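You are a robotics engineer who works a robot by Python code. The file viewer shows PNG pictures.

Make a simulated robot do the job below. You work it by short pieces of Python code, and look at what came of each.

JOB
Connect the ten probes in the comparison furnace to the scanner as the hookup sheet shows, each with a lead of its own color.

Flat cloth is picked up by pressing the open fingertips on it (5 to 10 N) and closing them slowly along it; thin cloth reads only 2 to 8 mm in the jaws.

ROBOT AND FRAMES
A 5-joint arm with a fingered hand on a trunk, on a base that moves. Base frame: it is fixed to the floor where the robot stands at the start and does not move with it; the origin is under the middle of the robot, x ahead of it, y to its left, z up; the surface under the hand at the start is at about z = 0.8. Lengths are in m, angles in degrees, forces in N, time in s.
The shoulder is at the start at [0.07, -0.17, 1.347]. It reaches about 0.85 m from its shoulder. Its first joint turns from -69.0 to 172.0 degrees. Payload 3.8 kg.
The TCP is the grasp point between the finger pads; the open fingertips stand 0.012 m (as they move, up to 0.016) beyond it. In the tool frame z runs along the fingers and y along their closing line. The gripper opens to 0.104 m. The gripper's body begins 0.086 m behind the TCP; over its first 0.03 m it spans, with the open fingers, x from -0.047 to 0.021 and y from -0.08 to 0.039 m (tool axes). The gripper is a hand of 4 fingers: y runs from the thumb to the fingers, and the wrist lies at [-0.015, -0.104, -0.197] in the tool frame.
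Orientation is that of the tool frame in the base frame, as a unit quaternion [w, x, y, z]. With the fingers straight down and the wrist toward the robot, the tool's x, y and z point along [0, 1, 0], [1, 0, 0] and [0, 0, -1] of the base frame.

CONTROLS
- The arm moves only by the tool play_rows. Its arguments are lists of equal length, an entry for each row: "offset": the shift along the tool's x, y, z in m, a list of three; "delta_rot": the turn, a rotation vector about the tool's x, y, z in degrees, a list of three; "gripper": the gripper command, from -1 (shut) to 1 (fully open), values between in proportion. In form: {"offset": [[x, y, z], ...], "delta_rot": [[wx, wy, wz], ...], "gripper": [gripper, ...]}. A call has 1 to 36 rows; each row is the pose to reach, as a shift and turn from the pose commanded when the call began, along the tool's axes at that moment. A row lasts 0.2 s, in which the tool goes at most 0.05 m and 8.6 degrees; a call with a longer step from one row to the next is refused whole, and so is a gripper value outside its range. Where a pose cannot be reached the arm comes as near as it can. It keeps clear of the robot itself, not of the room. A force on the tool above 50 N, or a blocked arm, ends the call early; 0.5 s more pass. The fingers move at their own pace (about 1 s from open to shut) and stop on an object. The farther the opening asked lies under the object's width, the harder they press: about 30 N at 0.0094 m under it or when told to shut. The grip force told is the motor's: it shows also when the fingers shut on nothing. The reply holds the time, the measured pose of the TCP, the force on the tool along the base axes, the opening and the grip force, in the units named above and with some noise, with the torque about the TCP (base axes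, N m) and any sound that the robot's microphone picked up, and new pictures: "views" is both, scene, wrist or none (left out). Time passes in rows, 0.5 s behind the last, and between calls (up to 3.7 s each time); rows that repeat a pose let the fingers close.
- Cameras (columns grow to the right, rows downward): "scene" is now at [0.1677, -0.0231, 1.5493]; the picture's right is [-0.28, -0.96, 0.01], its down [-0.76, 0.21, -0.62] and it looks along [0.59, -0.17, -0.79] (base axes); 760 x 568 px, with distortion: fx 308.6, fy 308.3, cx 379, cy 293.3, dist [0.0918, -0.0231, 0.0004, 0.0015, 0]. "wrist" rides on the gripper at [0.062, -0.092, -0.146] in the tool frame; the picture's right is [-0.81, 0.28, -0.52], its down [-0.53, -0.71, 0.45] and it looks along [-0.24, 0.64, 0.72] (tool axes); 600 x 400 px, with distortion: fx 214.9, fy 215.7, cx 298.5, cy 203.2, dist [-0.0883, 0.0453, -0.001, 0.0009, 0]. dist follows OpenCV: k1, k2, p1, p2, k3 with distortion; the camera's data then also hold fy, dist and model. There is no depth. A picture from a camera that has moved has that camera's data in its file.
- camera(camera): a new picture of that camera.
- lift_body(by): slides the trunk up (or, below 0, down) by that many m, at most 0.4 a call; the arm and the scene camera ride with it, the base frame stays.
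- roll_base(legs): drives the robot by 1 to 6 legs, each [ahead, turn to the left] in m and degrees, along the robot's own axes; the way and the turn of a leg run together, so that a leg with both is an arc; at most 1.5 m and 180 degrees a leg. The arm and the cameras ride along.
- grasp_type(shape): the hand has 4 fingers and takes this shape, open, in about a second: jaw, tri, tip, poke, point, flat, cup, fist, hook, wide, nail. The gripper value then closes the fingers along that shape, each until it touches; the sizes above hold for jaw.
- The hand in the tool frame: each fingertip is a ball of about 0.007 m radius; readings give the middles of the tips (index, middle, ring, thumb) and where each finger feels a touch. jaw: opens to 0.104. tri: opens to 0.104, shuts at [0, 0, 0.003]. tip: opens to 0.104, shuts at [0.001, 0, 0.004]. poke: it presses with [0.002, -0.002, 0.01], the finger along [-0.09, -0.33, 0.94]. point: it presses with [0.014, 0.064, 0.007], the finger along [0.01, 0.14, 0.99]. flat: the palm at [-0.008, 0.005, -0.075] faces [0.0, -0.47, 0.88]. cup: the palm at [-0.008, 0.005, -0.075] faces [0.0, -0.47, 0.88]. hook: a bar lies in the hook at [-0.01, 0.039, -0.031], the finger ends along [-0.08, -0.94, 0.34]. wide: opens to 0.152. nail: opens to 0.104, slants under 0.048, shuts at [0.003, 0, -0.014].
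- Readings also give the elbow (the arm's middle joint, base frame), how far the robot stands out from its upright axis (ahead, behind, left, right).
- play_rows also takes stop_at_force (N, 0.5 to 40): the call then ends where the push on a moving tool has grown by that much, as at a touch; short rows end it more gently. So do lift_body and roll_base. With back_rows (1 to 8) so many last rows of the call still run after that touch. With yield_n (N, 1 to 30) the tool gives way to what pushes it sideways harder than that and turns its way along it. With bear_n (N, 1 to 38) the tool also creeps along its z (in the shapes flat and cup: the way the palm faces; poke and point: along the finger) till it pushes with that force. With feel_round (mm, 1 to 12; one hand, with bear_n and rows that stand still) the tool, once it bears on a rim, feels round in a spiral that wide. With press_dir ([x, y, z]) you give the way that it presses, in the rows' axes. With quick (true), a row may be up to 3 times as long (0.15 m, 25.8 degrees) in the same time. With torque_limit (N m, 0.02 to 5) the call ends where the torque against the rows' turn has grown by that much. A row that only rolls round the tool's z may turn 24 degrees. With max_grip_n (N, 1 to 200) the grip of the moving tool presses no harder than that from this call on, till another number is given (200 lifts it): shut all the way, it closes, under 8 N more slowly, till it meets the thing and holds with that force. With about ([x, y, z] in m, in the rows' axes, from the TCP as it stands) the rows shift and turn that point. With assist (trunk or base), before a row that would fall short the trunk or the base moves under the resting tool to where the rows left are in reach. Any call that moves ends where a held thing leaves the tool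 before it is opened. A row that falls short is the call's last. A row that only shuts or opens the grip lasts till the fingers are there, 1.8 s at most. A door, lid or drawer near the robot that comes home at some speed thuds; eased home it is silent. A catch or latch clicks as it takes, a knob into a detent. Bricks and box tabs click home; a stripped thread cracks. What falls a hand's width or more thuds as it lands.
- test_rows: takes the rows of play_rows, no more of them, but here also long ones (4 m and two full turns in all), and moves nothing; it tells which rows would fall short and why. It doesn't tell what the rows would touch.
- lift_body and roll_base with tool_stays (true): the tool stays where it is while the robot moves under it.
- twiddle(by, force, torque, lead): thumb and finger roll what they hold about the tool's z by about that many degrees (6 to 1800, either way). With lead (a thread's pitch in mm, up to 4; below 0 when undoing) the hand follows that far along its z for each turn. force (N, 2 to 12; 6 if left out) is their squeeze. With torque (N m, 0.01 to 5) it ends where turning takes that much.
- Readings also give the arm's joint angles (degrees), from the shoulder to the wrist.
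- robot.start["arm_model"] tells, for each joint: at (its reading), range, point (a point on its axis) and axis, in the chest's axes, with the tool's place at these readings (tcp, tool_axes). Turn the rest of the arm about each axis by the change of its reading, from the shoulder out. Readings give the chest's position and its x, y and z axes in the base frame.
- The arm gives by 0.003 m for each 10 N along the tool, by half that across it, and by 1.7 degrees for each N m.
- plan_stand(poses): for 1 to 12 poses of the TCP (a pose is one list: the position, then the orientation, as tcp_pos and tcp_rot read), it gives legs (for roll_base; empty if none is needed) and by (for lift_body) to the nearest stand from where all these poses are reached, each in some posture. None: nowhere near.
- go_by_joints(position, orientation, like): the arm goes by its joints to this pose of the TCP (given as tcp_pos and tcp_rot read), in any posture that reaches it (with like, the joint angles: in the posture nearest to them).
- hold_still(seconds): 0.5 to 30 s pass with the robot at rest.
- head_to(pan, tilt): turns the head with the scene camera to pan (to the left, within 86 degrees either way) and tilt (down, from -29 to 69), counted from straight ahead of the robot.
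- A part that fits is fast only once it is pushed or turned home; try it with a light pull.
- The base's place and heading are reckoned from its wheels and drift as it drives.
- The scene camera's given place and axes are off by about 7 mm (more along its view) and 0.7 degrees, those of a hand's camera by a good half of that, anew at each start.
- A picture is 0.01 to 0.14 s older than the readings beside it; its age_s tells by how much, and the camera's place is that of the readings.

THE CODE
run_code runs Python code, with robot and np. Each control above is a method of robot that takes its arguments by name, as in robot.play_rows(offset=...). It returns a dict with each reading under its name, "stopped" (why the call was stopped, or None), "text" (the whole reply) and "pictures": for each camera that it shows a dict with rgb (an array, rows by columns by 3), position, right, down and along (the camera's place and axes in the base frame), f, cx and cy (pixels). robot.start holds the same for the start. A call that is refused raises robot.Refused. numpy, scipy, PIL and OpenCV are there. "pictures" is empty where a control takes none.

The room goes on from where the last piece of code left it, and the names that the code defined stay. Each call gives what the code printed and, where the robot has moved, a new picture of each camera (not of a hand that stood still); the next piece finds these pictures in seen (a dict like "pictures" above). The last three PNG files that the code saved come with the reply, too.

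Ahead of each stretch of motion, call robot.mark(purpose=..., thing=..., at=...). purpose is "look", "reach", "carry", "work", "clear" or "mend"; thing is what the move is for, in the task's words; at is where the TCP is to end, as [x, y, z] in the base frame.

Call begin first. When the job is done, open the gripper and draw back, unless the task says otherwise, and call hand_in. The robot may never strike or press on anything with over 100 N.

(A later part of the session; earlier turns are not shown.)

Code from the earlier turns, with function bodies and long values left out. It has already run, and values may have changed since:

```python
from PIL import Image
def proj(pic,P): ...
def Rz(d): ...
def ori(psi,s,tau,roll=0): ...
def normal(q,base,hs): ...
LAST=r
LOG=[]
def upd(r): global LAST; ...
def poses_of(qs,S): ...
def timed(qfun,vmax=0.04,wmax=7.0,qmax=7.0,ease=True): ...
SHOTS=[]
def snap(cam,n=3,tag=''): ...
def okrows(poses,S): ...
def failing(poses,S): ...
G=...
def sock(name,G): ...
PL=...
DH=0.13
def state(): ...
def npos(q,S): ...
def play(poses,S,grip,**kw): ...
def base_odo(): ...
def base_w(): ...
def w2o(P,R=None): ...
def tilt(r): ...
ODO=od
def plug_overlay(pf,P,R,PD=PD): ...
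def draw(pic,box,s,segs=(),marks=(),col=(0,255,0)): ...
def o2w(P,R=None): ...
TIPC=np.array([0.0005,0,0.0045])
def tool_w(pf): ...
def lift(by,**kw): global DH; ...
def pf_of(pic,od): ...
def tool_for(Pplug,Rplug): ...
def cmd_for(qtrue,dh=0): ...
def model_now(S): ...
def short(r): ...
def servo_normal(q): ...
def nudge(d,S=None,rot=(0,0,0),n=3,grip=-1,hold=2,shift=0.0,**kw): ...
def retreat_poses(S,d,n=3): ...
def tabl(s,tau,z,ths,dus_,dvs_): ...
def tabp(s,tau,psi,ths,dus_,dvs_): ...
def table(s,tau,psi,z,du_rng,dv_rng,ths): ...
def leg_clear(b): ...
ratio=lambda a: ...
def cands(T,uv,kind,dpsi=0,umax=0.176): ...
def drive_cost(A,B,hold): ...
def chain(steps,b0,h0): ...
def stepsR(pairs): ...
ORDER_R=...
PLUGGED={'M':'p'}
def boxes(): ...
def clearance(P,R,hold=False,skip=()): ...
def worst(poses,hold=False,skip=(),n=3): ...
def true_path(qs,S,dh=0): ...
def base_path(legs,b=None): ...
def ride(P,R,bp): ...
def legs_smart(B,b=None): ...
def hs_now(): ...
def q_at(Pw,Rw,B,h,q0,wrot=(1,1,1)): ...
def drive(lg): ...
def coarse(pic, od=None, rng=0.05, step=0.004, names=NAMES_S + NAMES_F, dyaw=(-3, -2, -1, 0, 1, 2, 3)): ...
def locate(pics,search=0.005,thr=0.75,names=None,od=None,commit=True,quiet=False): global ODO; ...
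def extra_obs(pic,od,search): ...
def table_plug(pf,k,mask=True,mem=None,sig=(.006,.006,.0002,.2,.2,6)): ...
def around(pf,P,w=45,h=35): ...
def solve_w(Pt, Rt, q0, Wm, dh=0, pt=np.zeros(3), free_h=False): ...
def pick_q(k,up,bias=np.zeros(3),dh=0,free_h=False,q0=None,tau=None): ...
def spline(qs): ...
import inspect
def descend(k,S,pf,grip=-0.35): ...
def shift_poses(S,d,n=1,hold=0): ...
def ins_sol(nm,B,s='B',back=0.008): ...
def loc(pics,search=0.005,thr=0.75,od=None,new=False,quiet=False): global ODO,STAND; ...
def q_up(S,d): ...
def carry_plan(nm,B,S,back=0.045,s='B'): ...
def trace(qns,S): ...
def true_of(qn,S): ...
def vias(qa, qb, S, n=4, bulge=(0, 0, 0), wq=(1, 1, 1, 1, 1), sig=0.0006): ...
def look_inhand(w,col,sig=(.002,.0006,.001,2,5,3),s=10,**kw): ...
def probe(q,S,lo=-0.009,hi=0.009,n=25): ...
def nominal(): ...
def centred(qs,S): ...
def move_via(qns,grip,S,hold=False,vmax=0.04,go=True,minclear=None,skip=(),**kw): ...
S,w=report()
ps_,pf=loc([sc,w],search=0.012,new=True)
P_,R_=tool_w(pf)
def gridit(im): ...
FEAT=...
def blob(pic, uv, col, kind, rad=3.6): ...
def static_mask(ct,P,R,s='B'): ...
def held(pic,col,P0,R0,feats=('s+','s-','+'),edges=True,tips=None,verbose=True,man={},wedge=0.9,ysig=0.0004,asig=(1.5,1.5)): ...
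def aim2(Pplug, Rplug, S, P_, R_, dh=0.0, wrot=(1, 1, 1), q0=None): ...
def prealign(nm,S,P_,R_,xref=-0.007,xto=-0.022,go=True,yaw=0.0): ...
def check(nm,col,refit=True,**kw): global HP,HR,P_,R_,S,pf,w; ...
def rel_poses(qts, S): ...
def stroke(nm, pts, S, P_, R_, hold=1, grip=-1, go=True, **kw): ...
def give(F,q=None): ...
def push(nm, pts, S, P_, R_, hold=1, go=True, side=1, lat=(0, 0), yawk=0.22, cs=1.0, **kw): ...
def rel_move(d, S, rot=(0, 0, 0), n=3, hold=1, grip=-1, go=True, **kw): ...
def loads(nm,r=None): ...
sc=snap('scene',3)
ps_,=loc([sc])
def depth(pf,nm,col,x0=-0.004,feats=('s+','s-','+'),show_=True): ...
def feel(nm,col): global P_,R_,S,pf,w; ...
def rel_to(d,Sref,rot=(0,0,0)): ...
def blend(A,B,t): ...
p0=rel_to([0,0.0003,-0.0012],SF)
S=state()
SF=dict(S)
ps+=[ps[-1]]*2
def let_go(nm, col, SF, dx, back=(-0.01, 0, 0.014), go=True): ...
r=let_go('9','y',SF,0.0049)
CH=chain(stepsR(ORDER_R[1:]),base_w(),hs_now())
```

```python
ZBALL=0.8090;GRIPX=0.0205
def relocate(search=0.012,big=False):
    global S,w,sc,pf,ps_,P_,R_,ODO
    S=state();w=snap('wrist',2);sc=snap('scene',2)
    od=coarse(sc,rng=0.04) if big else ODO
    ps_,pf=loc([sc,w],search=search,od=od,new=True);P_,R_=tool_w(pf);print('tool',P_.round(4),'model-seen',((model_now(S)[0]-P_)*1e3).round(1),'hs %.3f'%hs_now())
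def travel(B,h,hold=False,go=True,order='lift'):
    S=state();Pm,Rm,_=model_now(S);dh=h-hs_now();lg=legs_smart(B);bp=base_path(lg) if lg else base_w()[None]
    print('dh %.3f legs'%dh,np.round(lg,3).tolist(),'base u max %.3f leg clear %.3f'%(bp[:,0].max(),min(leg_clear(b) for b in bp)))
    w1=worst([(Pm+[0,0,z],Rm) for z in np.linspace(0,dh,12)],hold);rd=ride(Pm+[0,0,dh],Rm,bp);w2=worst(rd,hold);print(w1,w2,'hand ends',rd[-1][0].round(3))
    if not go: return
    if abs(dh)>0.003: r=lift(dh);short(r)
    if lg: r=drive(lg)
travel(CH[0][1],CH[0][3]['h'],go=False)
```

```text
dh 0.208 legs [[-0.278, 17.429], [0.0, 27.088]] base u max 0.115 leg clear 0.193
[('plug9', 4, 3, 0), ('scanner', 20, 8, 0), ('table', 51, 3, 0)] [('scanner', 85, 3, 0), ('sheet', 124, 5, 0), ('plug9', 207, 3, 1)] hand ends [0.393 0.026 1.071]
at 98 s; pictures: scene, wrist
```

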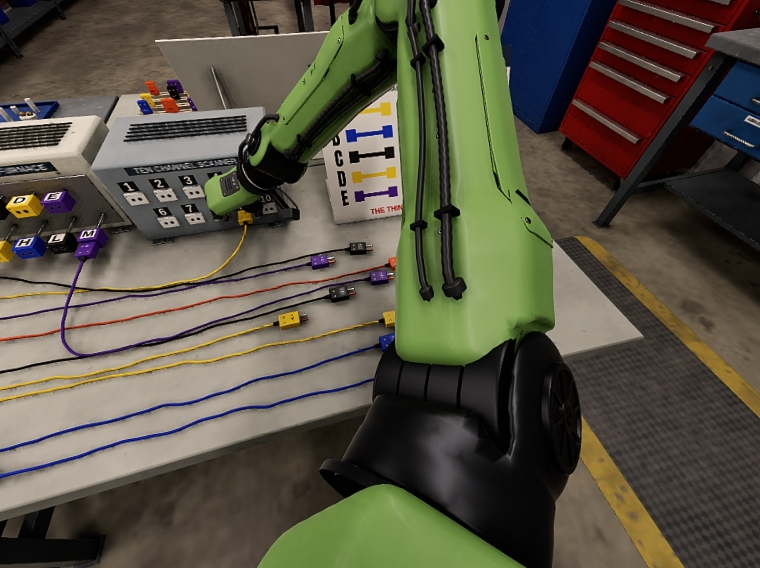

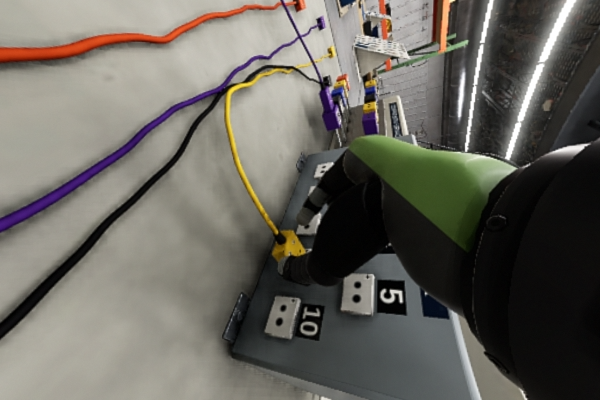

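```python
robot.mark(purpose='reach',thing='scanner plug of the yellow lead for probe G',at=w2o(np.array([*PL['y2R'][:2],0.812])).tolist())
travel(CH[0][1],CH[0][3]['h']);relocate(big=True)
Pp,Rp=table_plug(ps_,'y2R',mask=False)
Image.fromarray(draw(sc,around(ps_,Pp,40,30),12,plug_overlay(ps_,Pp,Rp))).save('a.png')
```

```text
dh 0.208 legs [[-0.278, 17.429], [0.0, 27.088]] base u max 0.115 leg clear 0.193
[('plug9', 4, 3, 0), ('scanner', 20, 8, 0), ('table', 51, 3, 0)] [('scanner', 85, 3, 0), ('sheet', 124, 5, 0), ('plug9', 207, 3, 1)] hand ends [0.393 0.026 1.071]
t 100.8 F [-0.4 -0.2 -0.4] now [-0.4 -0.2 -0.4] T [0.0, 0.01, -0.01] tilt [2.24 0.02] w 0.0345 0.0 [-36.5 129.6 101.8  -6.3  75.8] []
drove [[-0.278, 17.429], [0.0, 27.088]] None tilt [2.23 0.02] F [-0.1 -0.4 -0.3]
coarse 0.46 [-0.014  0.001  1.   ]
loc ['1,2,6,D,G,', ''] rms 0.02 pe [[0.0, -0.0, -0.2, -0.0, 0.0, 0.0]] base [-0.038 -0.583 91.627]
tool [0.4011 0.0167 1.0697] model-seen [-3.4 -3.6 -1.5] hs 1.273
y2R centre [ 0.5971 -0.283 ] psi -87.1 moved [-3.9 -0. ] sd [0.5 0.9] 2.5 rms 0.42
at 104 s; pictures: scene, wrist, a.png
```

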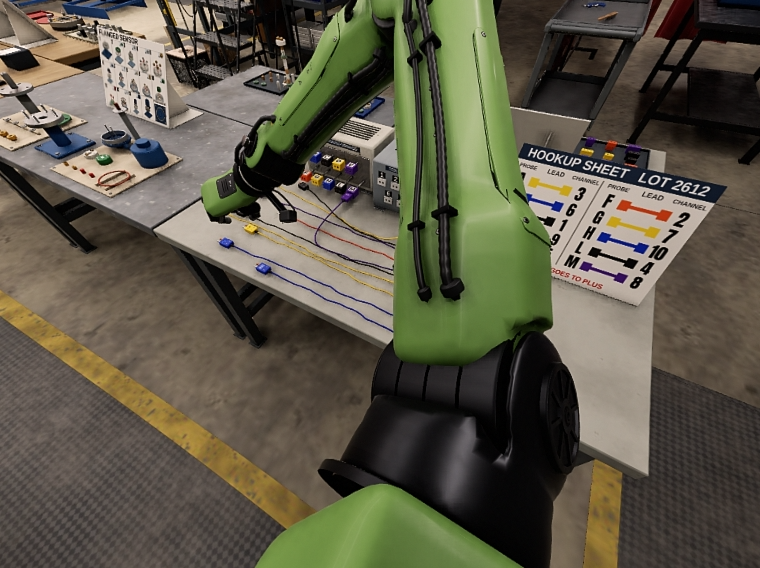

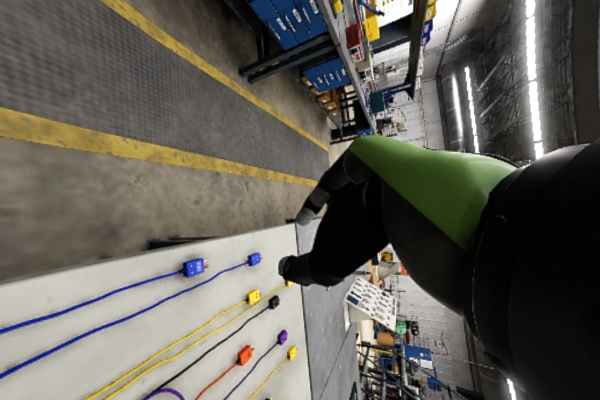

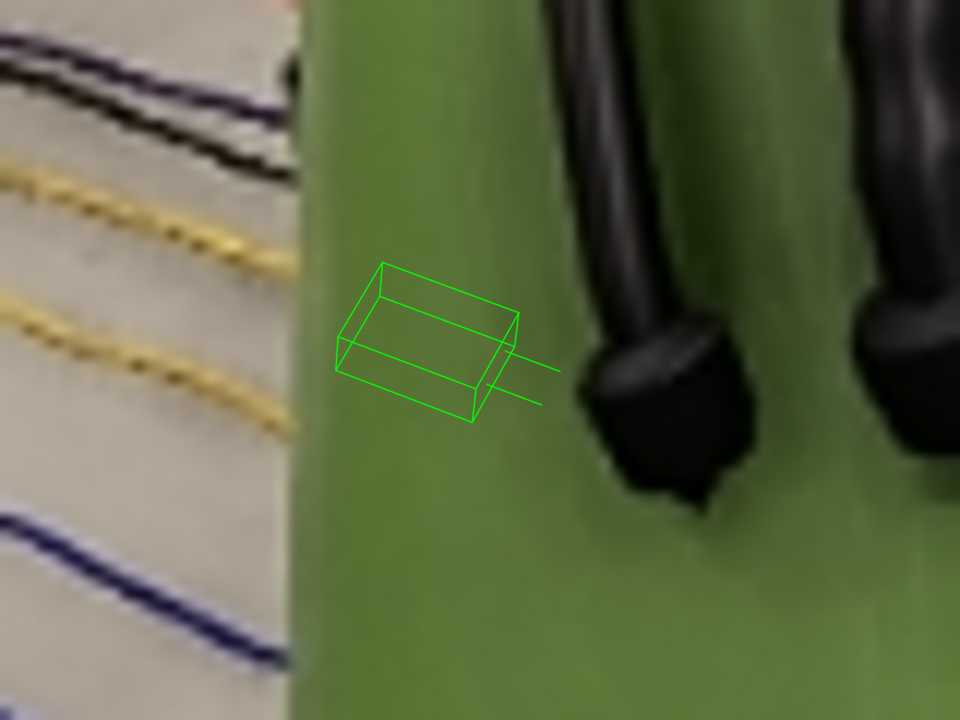

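```python
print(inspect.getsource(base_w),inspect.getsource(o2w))
def od_from(pic,B):
    L=pic['read'];bx,by,_=L['robot x, y, heading'];X=np.array(L['chest axes'])[0];yaw=B[2]-np.degrees(np.arctan2(X[1],X[0]))
    return np.r_[np.array(B[:2])-Rz(yaw)[:2,:2]@[bx,by],yaw]
print(od_from(sc,base_w()),ODO)
sP=[x for x in SHOTS if x['cam']=='scene' and 85<x['read']['clock']<88][-1];pfP=pf_of(sP,od_from(sP,(0.115,-0.35,47.51)))
PL['y2R']=(0.601,-0.283,-88);ims=[]
for k in ('y2R','p2R','p1R'):
    Pp,Rp=table_plug(pfP,k,mask=False);ims.append(draw(sP,around(pfP,Pp,25,20),12,plug_overlay(pfP,Pp,Rp)))
Image.fromarray(np.hstack(ims)).save('a.png')
```

```text
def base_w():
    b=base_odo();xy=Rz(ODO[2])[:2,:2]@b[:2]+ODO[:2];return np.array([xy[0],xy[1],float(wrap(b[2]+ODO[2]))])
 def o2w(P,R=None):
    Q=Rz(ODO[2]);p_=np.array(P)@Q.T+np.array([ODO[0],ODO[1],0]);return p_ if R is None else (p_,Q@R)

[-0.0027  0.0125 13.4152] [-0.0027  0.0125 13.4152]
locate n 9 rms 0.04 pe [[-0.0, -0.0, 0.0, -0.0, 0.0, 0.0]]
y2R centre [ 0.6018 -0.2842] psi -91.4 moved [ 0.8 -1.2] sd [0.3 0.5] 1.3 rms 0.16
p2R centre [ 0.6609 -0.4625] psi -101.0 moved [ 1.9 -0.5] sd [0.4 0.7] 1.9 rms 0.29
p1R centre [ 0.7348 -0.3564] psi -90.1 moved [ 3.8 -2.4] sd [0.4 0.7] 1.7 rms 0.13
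at 104 s; pictures: a.png
```

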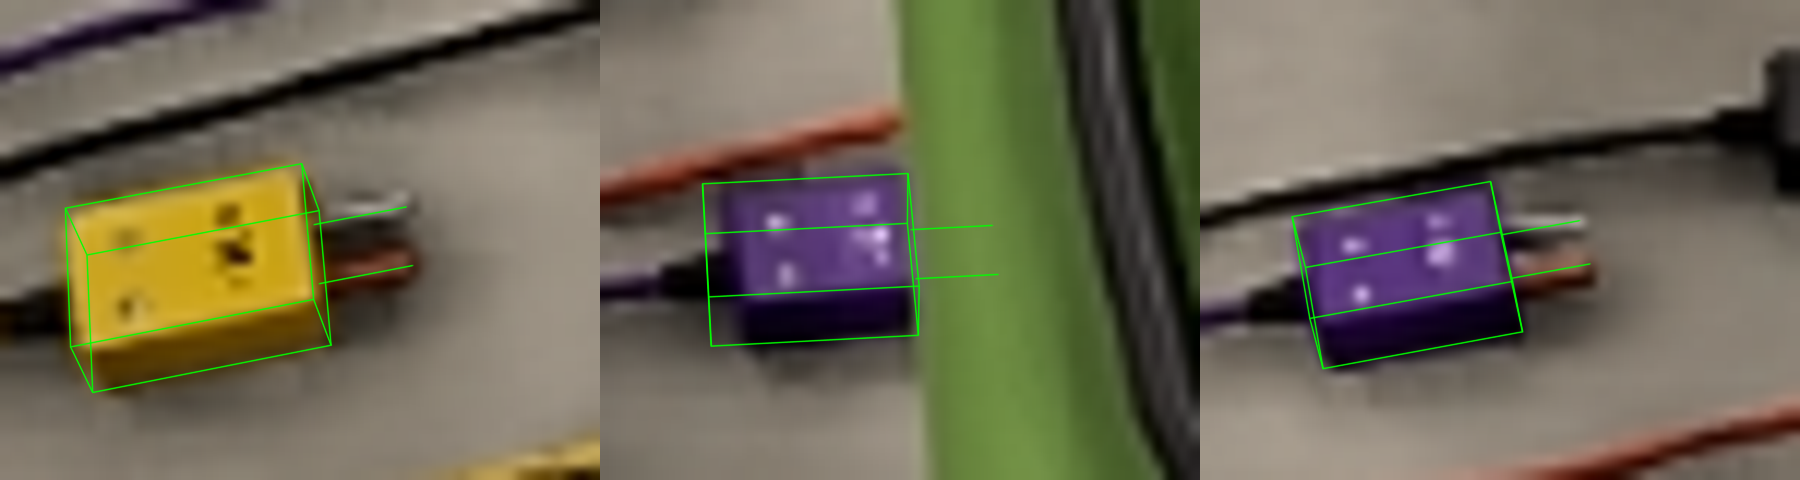

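```python
PL['p2R']=(0.659,-0.464,-93)
def reach(k,qseed,up=0.019,go=True,bias=np.array([-0.0015,-0.002,0.0]),n=4,bulge=(0,0,0),grip=-0.35,tau=None):
    S=state();q2,_,e2,res=pick_q(k,up,bias,q0=qseed,tau=tau);q1,_,e1,_=pick_q(k,up+0.04,bias,q0=q2,tau=tau);q0_,_,e0,_=pick_q(k,0,bias,q0=q2,tau=tau)
    qn1,qn2=cmd_for(q1)[0],cmd_for(q2)[0];print('pick q',q0_.round(),'turn err',e0.round(1),'e %.0f'%(cmd_for(q0_)[1]*1e3),'free dh %.3f'%pick_q(k,0,bias,q0=q2,free_h=True,tau=tau)[1])
    V=(vias(S['q'],qn1,S,n,bulge) if n else [])+[qn1,qn2]
    if not go: trace(V,S)
    return move_via(V,grip,S,go=go,minclear=8)
reach('y2R',CH[0][3]['q'],go=False)
```

```text
pick q [   7.   47.   70. -105.   63.] turn err [-0.3  2.2  0. ] e 19 free dh -0.029
[-35. 120.  98.  -2.  70.] [0.411 0.019 1.058] psi 38 pitch -0 roll 6 e 2 ratio 0.13
[-33. 114. 101. -10.  69.] [0.423 0.006 1.049] psi 32 pitch -0 roll 10 e 1 ratio 0.11
[-32. 108. 104. -17.  68.] [ 0.434 -0.009  1.039] psi 26 pitch -1 roll 14 e 4 ratio 0.09
[-31. 102. 107. -25.  68.] [ 0.446 -0.026  1.026] psi 20 pitch -2 roll 16 e 6 ratio 0.10
[-31.  98. 110. -33.  68.] [ 0.458 -0.046  1.011] psi 13 pitch -2 roll 18 e 8 ratio 0.11
[-31.  94. 112. -41.  68.] [ 0.47  -0.065  1.   ] psi 7 pitch -2 roll 18 e 10 ratio 0.13
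[-31.  91. 113. -48.  67.] [ 0.488 -0.088  0.988] psi -1 pitch -2 roll 18 e 11 ratio 0.15
[-30.  86. 113. -54.  67.] [ 0.505 -0.099  0.976] psi -10 pitch -6 roll 22 e 13 ratio 0.22
[-29.  81. 113. -60.  67.] [ 0.513 -0.117  0.959] psi -17 pitch -8 roll 21 e 10 ratio 0.54
[-27.  76. 113. -65.  67.] [ 0.529 -0.143  0.951] psi -22 pitch -6 roll 19 e 14 ratio 0.58
[-24.  71. 112. -71.  66.] [ 0.537 -0.164  0.941] psi -30 pitch -8 roll 19 e 17 ratio 0.48
[-20.  67. 111. -77.  65.] [ 0.547 -0.181  0.933] psi -37 pitch -8 roll 18 e 19 ratio 0.42
[-16.  63. 108. -82.  64.] [ 0.556 -0.194  0.927] psi -44 pitch -9 roll 17 e 19 ratio 0.40
[-12.  60. 105. -87.  62.] [ 0.562 -0.207  0.919] psi -52 pitch -9 roll 16 e 20 ratio 0.39
[ -8.  57. 102. -92.  61.] [ 0.566 -0.218  0.911] psi -59 pitch -9 roll 14 e 19 ratio 0.39
[ -3.  54.  97. -97.  60.] [ 0.571 -0.228  0.903] psi -67 pitch -8 roll 12 e 20 ratio 0.39
[   1.   53.   91. -100.   59.] [ 0.582 -0.241  0.896] psi -74 pitch -6 roll 10 e 19 ratio 0.38
[   4.   52.   85. -103.   59.] [ 0.593 -0.259  0.889] psi -82 pitch -4 roll 9 e 18 ratio 0.37
[   7.   52.   78. -105.   58.] [ 0.602 -0.278  0.879] psi -89 pitch -0 roll 7 e 17 ratio 0.37
[  10.   51.   71. -106.   58.] [ 0.605 -0.295  0.863] psi -95 pitch 3 roll 5 e 14 ratio 0.36
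[  12.   49.   65. -102.   58.] [ 0.604 -0.296  0.838] psi -96 pitch 3 roll 3 e 16 ratio 0.36
[  12.   48.   63. -100.   57.] [ 0.603 -0.295  0.826] psi -96 pitch 2 roll 2 e 17 ratio 0.37
path rows 22 offset [2, 1, 4, 6, 8, 10, 11, 13, 10, 14, 17, 19, 19, 20, 19, 20, 19, 18, 17, 14, 16, 17] min ratio 0.09  clear [('table', 20, 0, 21), ('plug9', 188, 2, 21), ('sheet', 224, 1, 20)] row 1, 2, 3, 4, 5, 6, 7 (row 1: the arm can't take that pose from this posture; short by 0.005 m and 2.0 degrees; another posture of the arm reaches the last pose; with assist the robot looks for a place from which the rows are in reach)
NOT RUN
at 104 s; pictures: scene, wrist
```

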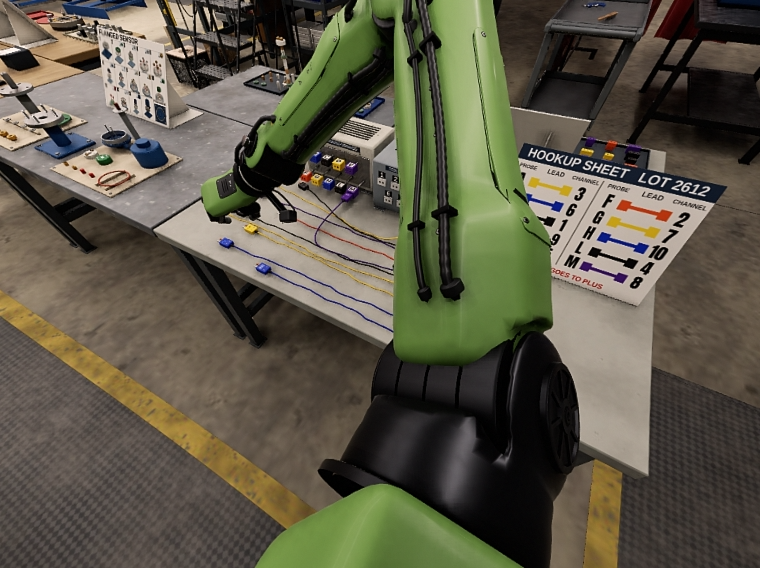

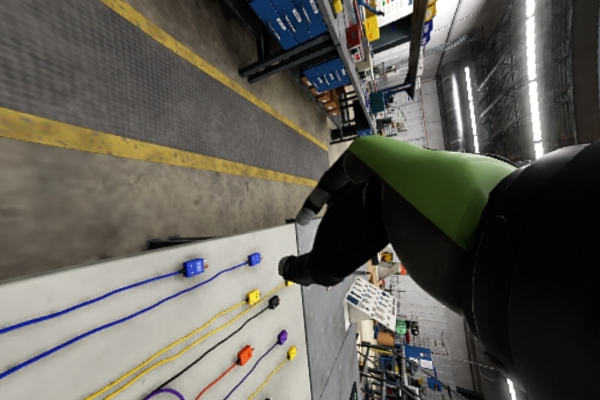

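```python
HPB=np.array([-0.0157,0.0,0.0170]);HRB=ori(0,'B',36).T;HP,HR=HPB.copy(),HRB.copy()
S=state();print(S['res'][:3]*1e3,LAST['robot x, y, heading'],base_odo(),LAST['trunk travel left (down, up)'],DH,LAST['chest position'])
for q in [S['q'],np.array([-32,108,104,-17,68.]),np.array([-31,98,110,-33,68.]),np.array([-31,91,113,-48,67.])]: print(q.round(),probe(q,S,-0.012,0.012,25))
for L in LOG[-18:]:
    X=np.array(L['chest axes'])[0];b=L['robot x, y, heading'];c=np.array(L['chest position']);d=Rz(b[2]).T@(c-[b[0],b[1],0])
    print(L['clock'],b,'yaw-head %.2f'%(np.degrees(np.arctan2(X[1],X[0]))-b[2]),tilt(L).round(2),(d*1e3).round(1),L['trunk travel left (down, up)'])
```

```text
[ 0.4409  2.7415 -1.7653] [-0.1724, -0.5712, 78.1] [-0.1724 -0.5712 78.2114] [-0.73, 0.21] -0.07403770163263174 [-0.1224, -0.5832, 1.2818]
[-36. 123.  96.   1.  71.] ((np.float64(0.0), np.float64(6.0)), [], array([-0.13, -0.83,  0.54]))
[-32. 108. 104. -17.  68.] ((np.float64(0.0), np.float64(6.0)), [1, 2], array([-0.04, -0.82,  0.58]))
[-31.  98. 110. -33.  68.] ((np.float64(0.0), np.float64(7.0)), [1, 2, 4], array([ 0.07, -0.82,  0.57]))
[-31.  91. 113. -48.  67.] ((np.float64(-1.0), np.float64(6.0)), [1, 2, 3, 4, 5, 6], array([ 0.12, -0.85,  0.52]))
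78.9 [0.0259, -0.3798, 54.9] yaw-head 0.25 [2.22 0.01] [   0.4  -45.3 1108.7] [-0.557, 0.383]
80.5 [0.0254, -0.3801, 35.3] yaw-head -0.04 [2.22 0.03] [   3.2  -45.1 1109.8] [-0.558, 0.382]
81.3 [0.0255, -0.38, 35.3] yaw-head 0.02 [2.19 0.05] [   2.9  -43.7 1108.6] [-0.558, 0.382]
82.5 [0.0255, -0.3801, 35.3] yaw-head 0.00 [2.22 0.01] [   2.9  -44.1 1075. ] [-0.522, 0.418]
83.7 [0.0255, -0.3801, 35.3] yaw-head 0.02 [2.22 0.02] [   3.3  -43.6 1071. ] [-0.522, 0.418]
85.2 [0.0254, -0.3801, 35.3] yaw-head 0.00 [ 2.14 -0.07] [   1.1  -40.3 1072.2] [-0.522, 0.418]
86.3 [0.0254, -0.3801, 35.3] yaw-head -0.00 [ 2.1  -0.13] [  -1.2  -41.2 1071.7] [-0.522, 0.418]
87.4 [0.0255, -0.3801, 35.3] yaw-head 0.01 [ 2.09 -0.14] [  -1.3  -40.8 1071.8] [-0.522, 0.418]
88.6 [0.0255, -0.38, 35.3] yaw-head 0.04 [ 2.07 -0.06] [   0.6  -41.2 1074.8] [-0.522, 0.418]
89.6 [0.0254, -0.3801, 35.3] yaw-head 0.00 [ 2.05 -0.09] [   0.4  -39.4 1071.9] [-0.522, 0.418]
90.7 [0.0255, -0.38, 35.3] yaw-head 0.03 [ 2.06 -0.04] [   1.4  -41.7 1074.3] [-0.522, 0.418]
92.7 [0.0255, -0.38, 35.3] yaw-head 0.02 [2.24 0.01] [   1.3  -43.  1073.4] [-0.522, 0.418]
93.6 [0.0255, -0.38, 35.3] yaw-head 0.01 [2.23 0.02] [   2.6  -43.5 1071.7] [-0.522, 0.418]
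94.9 [0.0254, -0.3801, 35.4] yaw-head -0.05 [2.11 0.01] [   3.   -41.4 1071.2] [-0.522, 0.418]
95.9 [0.0254, -0.3801, 35.3] yaw-head -0.01 [2.12 0.  ] [   1.5  -41.1 1075. ] [-0.522, 0.418]
97.8 [0.0255, -0.38, 35.3] yaw-head 0.01 [ 2.25 -0.01] [   1.5  -44.2 1073.8] [-0.522, 0.418]
100.8 [0.0255, -0.38, 35.3] yaw-head 0.01 [2.24 0.02] [   2.1  -52.2 1282.1] [-0.73, 0.21]
104.4 [-0.1724, -0.5712, 78.1] yaw-head 0.11 [2.23 0.02] [  -1.4  -51.4 1281.8] [-0.73, 0.21]
at 104 s; pictures: scene, wrist
```

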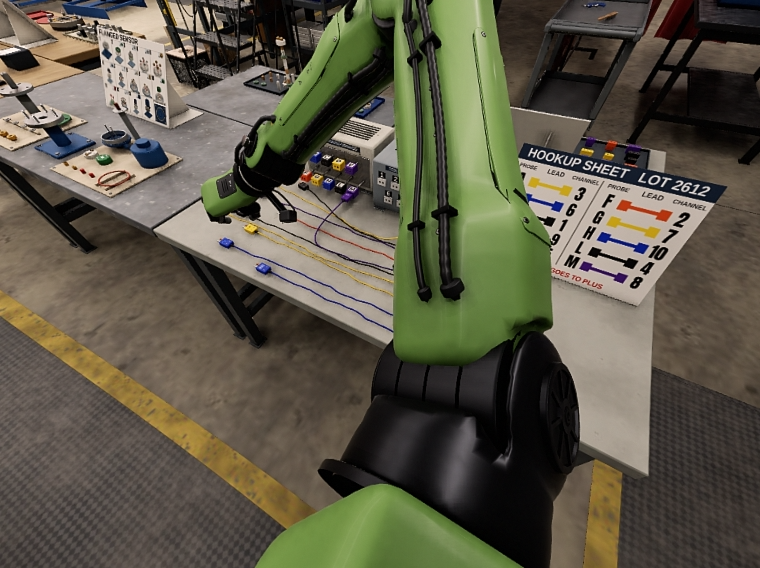

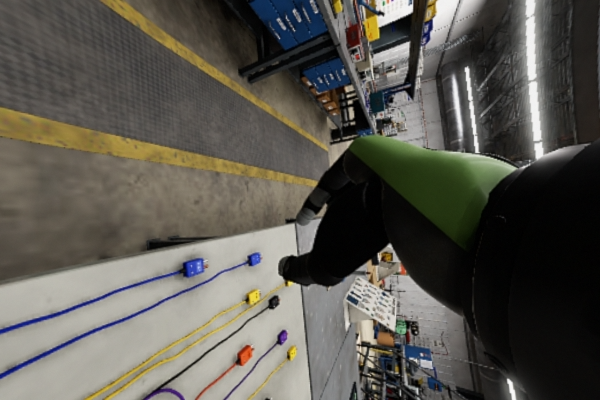

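```python
def sync_dh():
    global DH
    DH=-0.8-LAST['trunk travel left (down, up)'][0]
def lift(by,**kw):
    r=upd(robot.lift_body(by=float(by),**kw));sync_dh();return r
sync_dh();S=state();print(S['res'][:3]*1e3,probe(np.array([-31,98,110,-33,68.]),S))
reach('y2R',CH[0][3]['q'],go=False)
```

```text
[ 0.1839  1.1701 -0.7642] ((np.float64(-2.3), np.float64(3.8)), [], array([ 0.07, -0.82,  0.57]))
pick q [   7.   47.   70. -105.   63.] turn err [-0.3  2.2  0. ] e 20 free dh -0.029
[-35. 120.  98.  -3.  70.] [0.42  0.023 1.059] psi 43 pitch -1 roll 4 e 4 ratio 0.13
[-33. 113. 101. -10.  69.] [0.432 0.008 1.049] psi 37 pitch -1 roll 8 e 1 ratio 0.10
[-32. 107. 104. -17.  68.] [ 0.443 -0.008  1.038] psi 31 pitch -1 roll 12 e 2 ratio 0.09
[-31. 102. 107. -25.  67.] [ 0.455 -0.026  1.025] psi 24 pitch -2 roll 15 e 4 ratio 0.09
[-31.  97. 109. -33.  67.] [ 0.468 -0.046  1.011] psi 18 pitch -2 roll 16 e 6 ratio 0.11
[-30.  93. 112. -41.  66.] [ 0.48  -0.068  1.   ] psi 11 pitch -2 roll 16 e 8 ratio 0.13
[-30.  89. 113. -48.  65.] [ 0.497 -0.091  0.987] psi 4 pitch -2 roll 16 e 9 ratio 0.16
[-30.  85. 113. -54.  66.] [ 0.509 -0.102  0.975] psi -4 pitch -6 roll 20 e 11 ratio 0.26
[-28.  80. 113. -60.  66.] [ 0.519 -0.122  0.957] psi -11 pitch -7 roll 19 e 8 ratio 0.55
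[-27.  76. 112. -65.  67.] [ 0.534 -0.147  0.951] psi -17 pitch -6 roll 18 e 10 ratio 0.58
[-25.  72. 112. -70.  67.] [ 0.543 -0.171  0.94 ] psi -25 pitch -7 roll 17 e 14 ratio 0.48
[-21.  68. 111. -76.  66.] [ 0.552 -0.189  0.933] psi -32 pitch -8 roll 17 e 16 ratio 0.42
[-17.  64. 108. -81.  65.] [ 0.561 -0.204  0.926] psi -40 pitch -9 roll 16 e 17 ratio 0.40
[-13.  60. 105. -87.  63.] [ 0.566 -0.216  0.919] psi -47 pitch -9 roll 15 e 17 ratio 0.39
[ -8.  57. 102. -92.  61.] [ 0.569 -0.227  0.91 ] psi -54 pitch -9 roll 13 e 18 ratio 0.39
[ -3.  54.  97. -97.  60.] [ 0.572 -0.238  0.902] psi -62 pitch -9 roll 10 e 19 ratio 0.39
[   1.   53.   91. -100.   59.] [ 0.581 -0.251  0.896] psi -70 pitch -7 roll 9 e 19 ratio 0.38
[   4.   52.   85. -102.   59.] [ 0.592 -0.268  0.889] psi -77 pitch -4 roll 7 e 18 ratio 0.38
[   7.   52.   78. -104.   59.] [ 0.599 -0.287  0.88 ] psi -84 pitch -1 roll 5 e 17 ratio 0.37
[  10.   51.   71. -105.   58.] [ 0.601 -0.304  0.865] psi -91 pitch 2 roll 3 e 15 ratio 0.36
[  11.   49.   65. -102.   58.] [ 0.601 -0.305  0.84 ] psi -92 pitch 2 roll 1 e 16 ratio 0.36
[  12.   48.   63. -100.   58.] [ 0.6   -0.304  0.828] psi -91 pitch 1 roll -0 e 18 ratio 0.37
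path rows 22 offset [4, 1, 2, 4, 6, 8, 9, 11, 8, 10, 14, 16, 17, 17, 18, 19, 19, 18, 17, 15, 16, 18] min ratio 0.09 band 2..3 clear [('table', 20, 0, 21), ('plug9', 188, 2, 21), ('sheet', 224, 1, 20)] 
NOT RUN
at 104 s; pictures: scene, wrist
```

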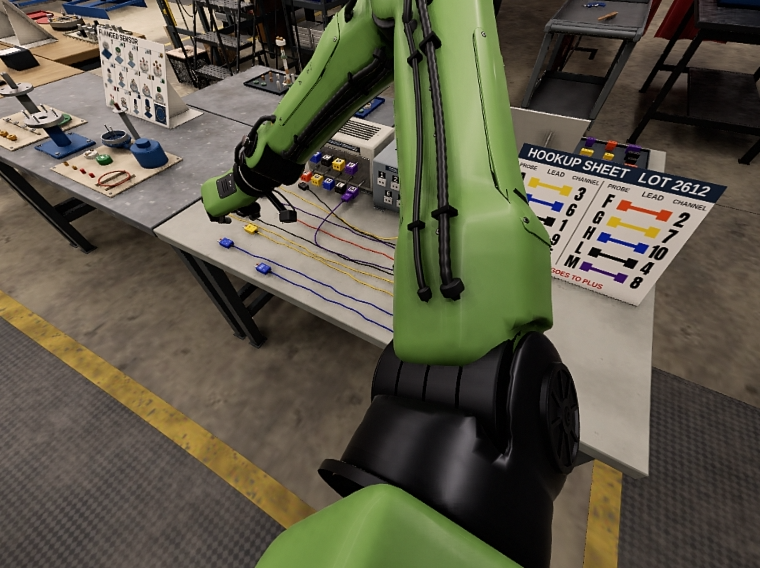

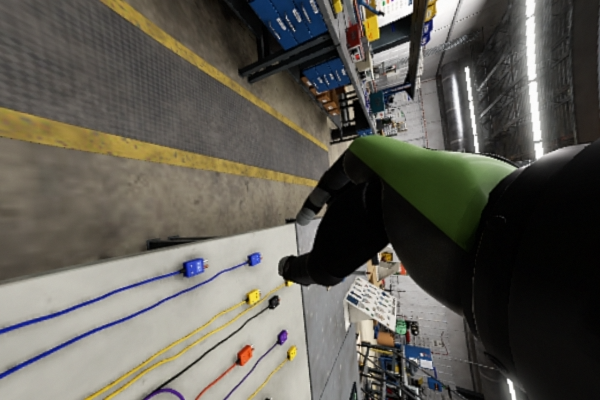

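```python
def centred(qs,S,verbose=False):
    ps=poses_of(qs,S);nn=[npos(q,S) for q in qs];rt=np.array([ratio(dict(n=normal(q,(0,0,0),1.3)[0])) for q in qs])
    if rt.min()>0.3 and not verbose: return ps,okrows(ps,S),''
    for i in range(1,len(nn)):
        if nn[i]@nn[i-1]<0: nn[i]=-nn[i]
    ds=np.arange(-6,6.1,1.0);sh=lambda d:[(P+x*1e-3*n_,R) for (P,R),n_,x in zip(ps,nn,np.broadcast_to(d,len(ps)))]
    F_=[failing(sh(d),S) for d in ds];c=[];rg=[]
    for i in range(len(ps)):
        ok=[d for d,f in zip(ds,F_) if i+1 not in f];lo,hi=(min(ok),max(ok)) if ok else (0,0);rg.append((int(lo),int(hi)))
        c.append(float(np.clip(0,lo+2.5,hi-2.5)) if hi-lo>5 else (lo+hi)/2)
    if verbose: print(rg)
    out=sh(np.array(c));return out,okrows(out,S),'shift %.1f..%.1f width %d'%(min(c),max(c),min(b-a for a,b in rg))
S=state();bias=np.array([-0.0015,-0.002,0.0]);q2=pick_q('y2R',0.019,bias,q0=CH[0][3]['q'])[0];q1=pick_q('y2R',0.059,bias,q0=q2)[0];qn1,qn2=cmd_for(q1)[0],cmd_for(q2)[0]
V=vias(S['q'],qn1,S,4)+[qn1,qn2];qs=timed(spline([S['q']]+V),0.04,7.5,8.0);print(centred(qs,S,True)[1:]);print([round(normal(q,(0,0,0),1.3)[1],3) for q in qs])
```

```text
[(-1, 4), (-1, 4), (-2, 3), (0, 4), (2, 6), (2, 6), (0, 6), (-3, 5), (-5, 6), (-6, 6), (-5, 6), (-5, 6), (-5, 6), (-5, 6), (-5, 6), (-5, 6), (-5, 6), (-5, 6), (-6, 4), (-6, 4), (-6, 5), (-6, 4)]
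(None, 'shift 0.0..4.0 width 4')
[np.float64(0.189), np.float64(0.188), np.float64(0.172), np.float64(0.145), np.float64(0.118), np.float64(0.09), np.float64(0.062), np.float64(0.039), np.float64(0.028), np.float64(0.039), np.float64(0.062), np.float64(0.092), np.float64(0.122), np.float64(0.15), np.float64(0.168), np.float64(0.175), np.float64(0.175), np.float64(0.175), np.float64(0.174), np.float64(0.172), np.float64(0.166), np.float64(0.163)]
at 104 s; pictures: scene, wrist
```

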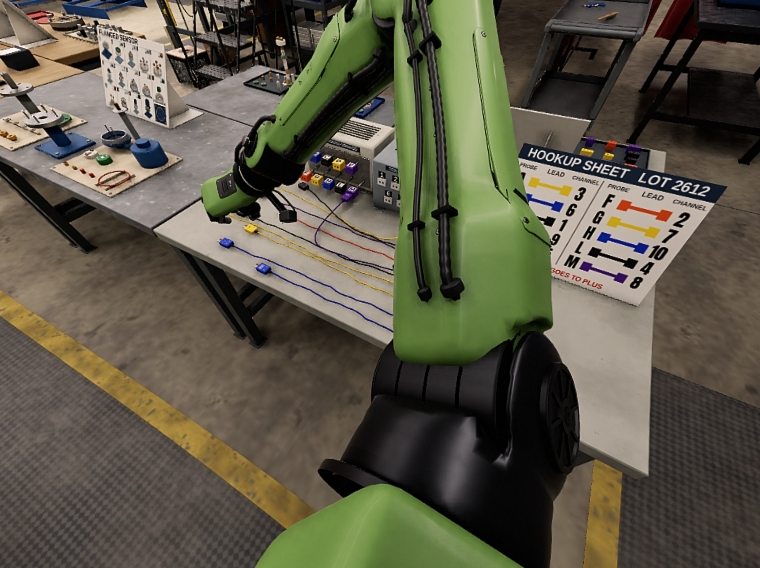

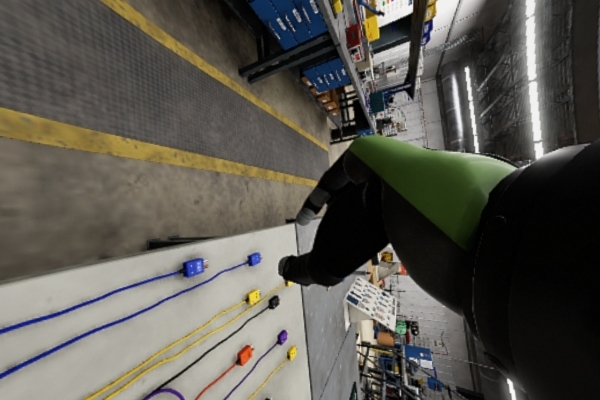

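```python
def hover_look(k,**kw):
    global S,w,pf,P_,R_,Pp,Rp
    S=state();w=snap('wrist',2);pf,=loc([w]);P_,R_=tool_w(pf);print('model-seen',((model_now(S)[0]-P_)*1e3).round(1))
    Pp,Rp=table_plug(pf,k,**kw);print('tip centre in plug frame',(Rp.T@(P_+R_@TIPC-Pp)*1e3).round(1))
    box=around(pf,Pp-Rp[:,0]*0.0175,45,45);Image.fromarray(np.hstack([draw(w,box,9,plug_overlay(pf,Pp,Rp),[(proj(pf,Pp+np.array(list(FEAT.values()))@Rp.T),(255,0,0))]),draw(w,box,9)])).save('a.png')
r=reach('y2R',CH[0][3]['q']);hover_look('y2R')
```

```text
pick q [   7.   47.   70. -105.   63.] turn err [-0.3  2.2  0. ] e 20 free dh -0.029
path rows 22 offset [4, 1, 2, 4, 6, 8, 9, 11, 8, 10, 14, 16, 17, 17, 18, 19, 19, 18, 17, 15, 16, 18] min ratio 0.09 shift 0.0..4.0 width 4 clear [('table', 20, 0, 21), ('plug9', 188, 2, 21), ('sheet', 224, 1, 20)] 
t 105.9 F [0.7 0.2 0.4] now [0.7 0.2 0.4] T [0.0, -0.01, -0.04] tilt [2.22 0.01] w 0.0347 0.1 [-31.2 103.9 115.3 -36.   69. ] ["out of reach, approached as far as the arm can: row 5 (row 5: the arm can't take that pose from this posture; short by 0.018 m and 4.0 degrees)"]
loc ['A,D,E,F,G,H,'] rms 0.07 pe [[0.1, 0.4, -0.6, 0.0, 0.1, -0.0]] base [-0.039 -0.58  91.5  ]
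model-seen [-4.1 -0.4  2.4]
numpy/_core/fromnumeric.py:3860: RuntimeWarning: Mean of empty slice.
  return _methods._mean(a, axis=axis, dtype=dtype,
numpy/_core/_methods.py:144: RuntimeWarning: invalid value encountered in scalar divide
  ret = ret.dtype.type(ret / rcount)
y2R centre [ 0.6018 -0.2842] psi -91.4 moved [0. 0.] sd [6. 6.] 6.0 rms nan
tip centre in plug frame [-259.  -163.   213.1]
at 106 s; pictures: scene, wrist, a.png
```

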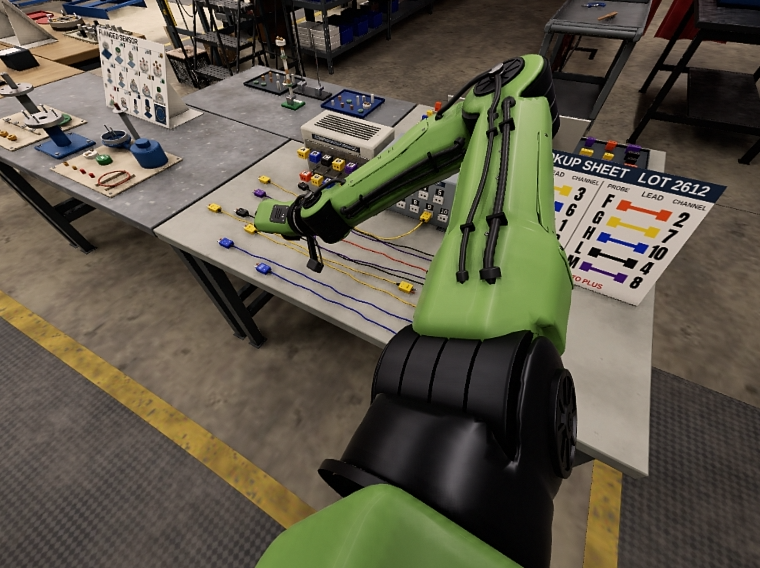

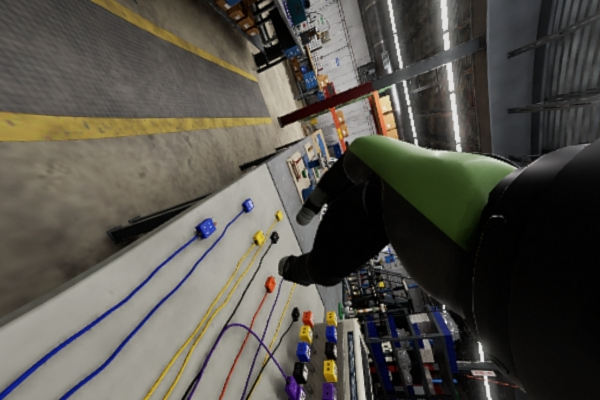

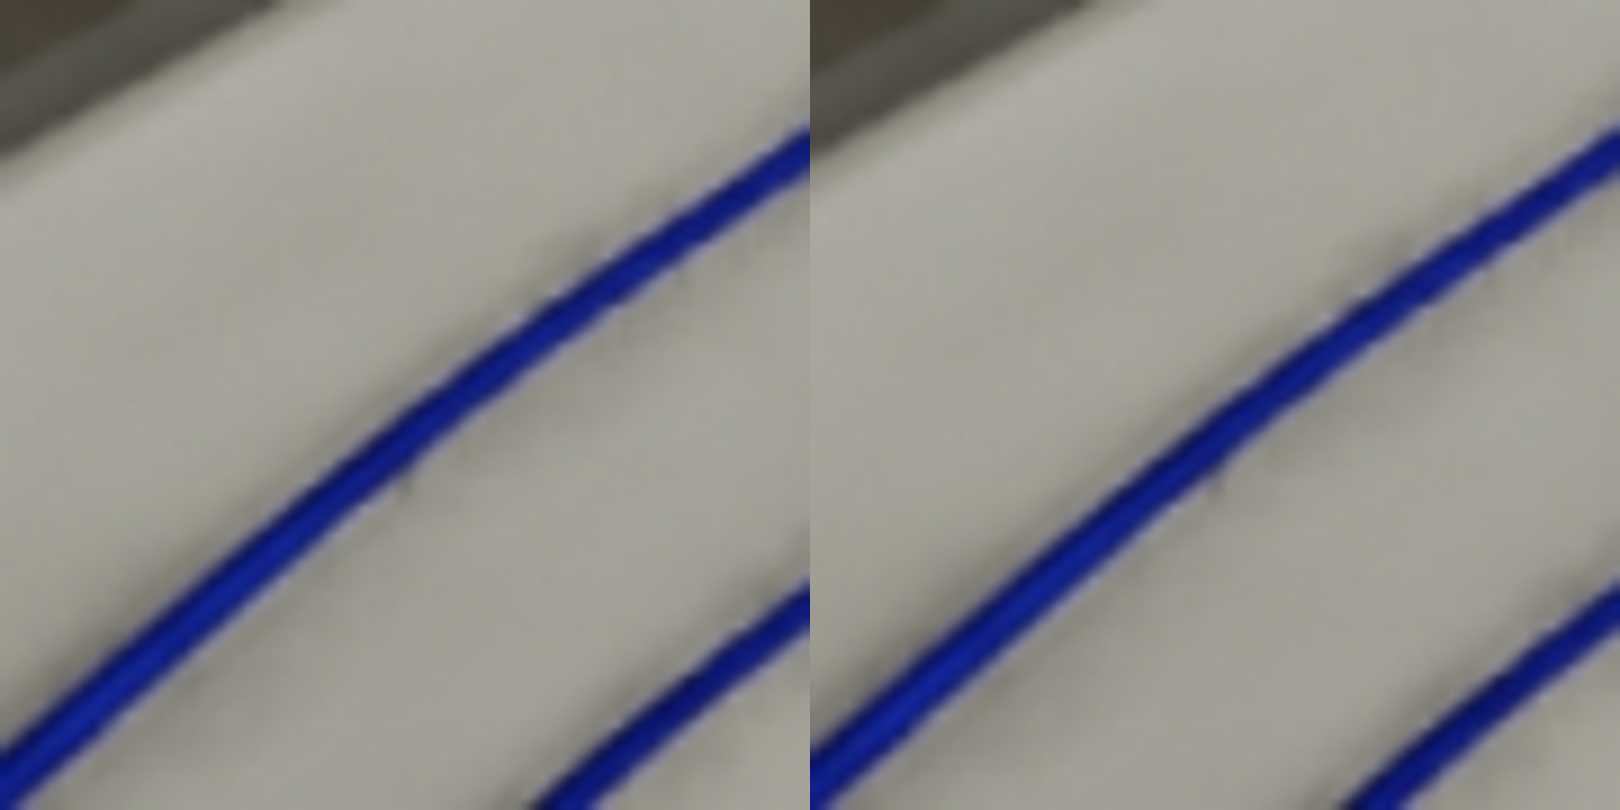

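```python
def band_at(qs,i,S):
    idx=sorted(set(list(range(0,i,2))+[i]))[-12:];ps=poses_of([qs[j] for j in idx],S);nn=npos(qs[i],S);ds=np.arange(-7,7.1,0.7)
    f=failing(ps+[ps[-1]]*2+[(ps[-1][0]+d*1e-3*nn,ps[-1][1]) for d in ds],S);ok=[d for j,d in enumerate(ds) if len(ps)+3+j not in f]
    return (min(ok),max(ok),nn) if ok else None
def centred(qs,S,verbose=False):
    ps=poses_of(qs,S);rt=np.array([ratio(dict(n=normal(q,(0,0,0),1.3)[0])) for q in qs]);nar=np.where(rt<0.22)[0]
    if not len(nar): return ps,okrows(ps,S),''
    nn=[npos(q,S) for q in qs];I=sorted({nar[0],int(rt.argmin()),nar[len(nar)//2],nar[-1]});bs=[band_at(qs,i,S) for i in I]
    if any(b is None for b in bs): return ps,'no band',''
    cen=np.interp(np.arange(len(qs)),I,[(b[0]+b[1])/2 for b in bs])*np.clip((0.34-rt)/0.12,0,1)
    n0=bs[0][2];out=[(P+d*1e-3*n_*np.sign(n_@n0),R) for (P,R),n_,d in zip(ps,nn,cen)]
    f=failing(out,S);f=[i for i in sorted(f) if rt[i-1]>0.22]
    return out,('rows %s fail'%f if f else None),'bands '+str([(round(b[0],1).item(),round(b[1],1).item()) for b in bs])
S=state();print(S['res'][:3]*1e3)
r=reach('y2R',CH[0][3]['q'],n=3)
if r and 'out of reach' not in r['text']: hover_look('y2R')
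```

```text
[-0.0042  0.1201 -0.0831]
pick q [   7.   47.   70. -105.   63.] turn err [-0.3  2.   0. ] e 20 free dh -0.025
path rows 18 offset [5, 7, 9, 4, 10, 10, 14, 16, 17, 18, 18, 19, 19, 18, 16, 15, 16, 17] min ratio 0.11 bands [(-1.4, 4.2), (-2.1, 4.2), (-3.5, 4.9)] clear [('table', 20, 0, 17), ('plug9', 188, 2, 17), ('sheet', 225, 1, 16)] 
t 109.9 F [-0.3  1.3 -0.6] now [-0.3  1.3 -0.6] T [0.04, 0.0, 0.02] tilt [ 2.24 -0.01] w 0.0347 0.1 [   7.6   47.9   71.5 -107.6   61.1] []
loc ['4,5,8,10,'] rms 0.08 pe [[-0.3, -0.7, 1.6, -0.0, -0.1, -0.1]] base [-0.042 -0.579 91.34 ]
model-seen [ 0.6 -2.4  1.1]
y2R centre [ 0.6008 -0.2838] psi -89.6 moved [-1.1  0.4] sd [0.5 0.5] 0.7 rms 0.26
tip centre in plug frame [-19.4  -2.9  20. ]
at 110 s; pictures: scene, wrist, a.png
```

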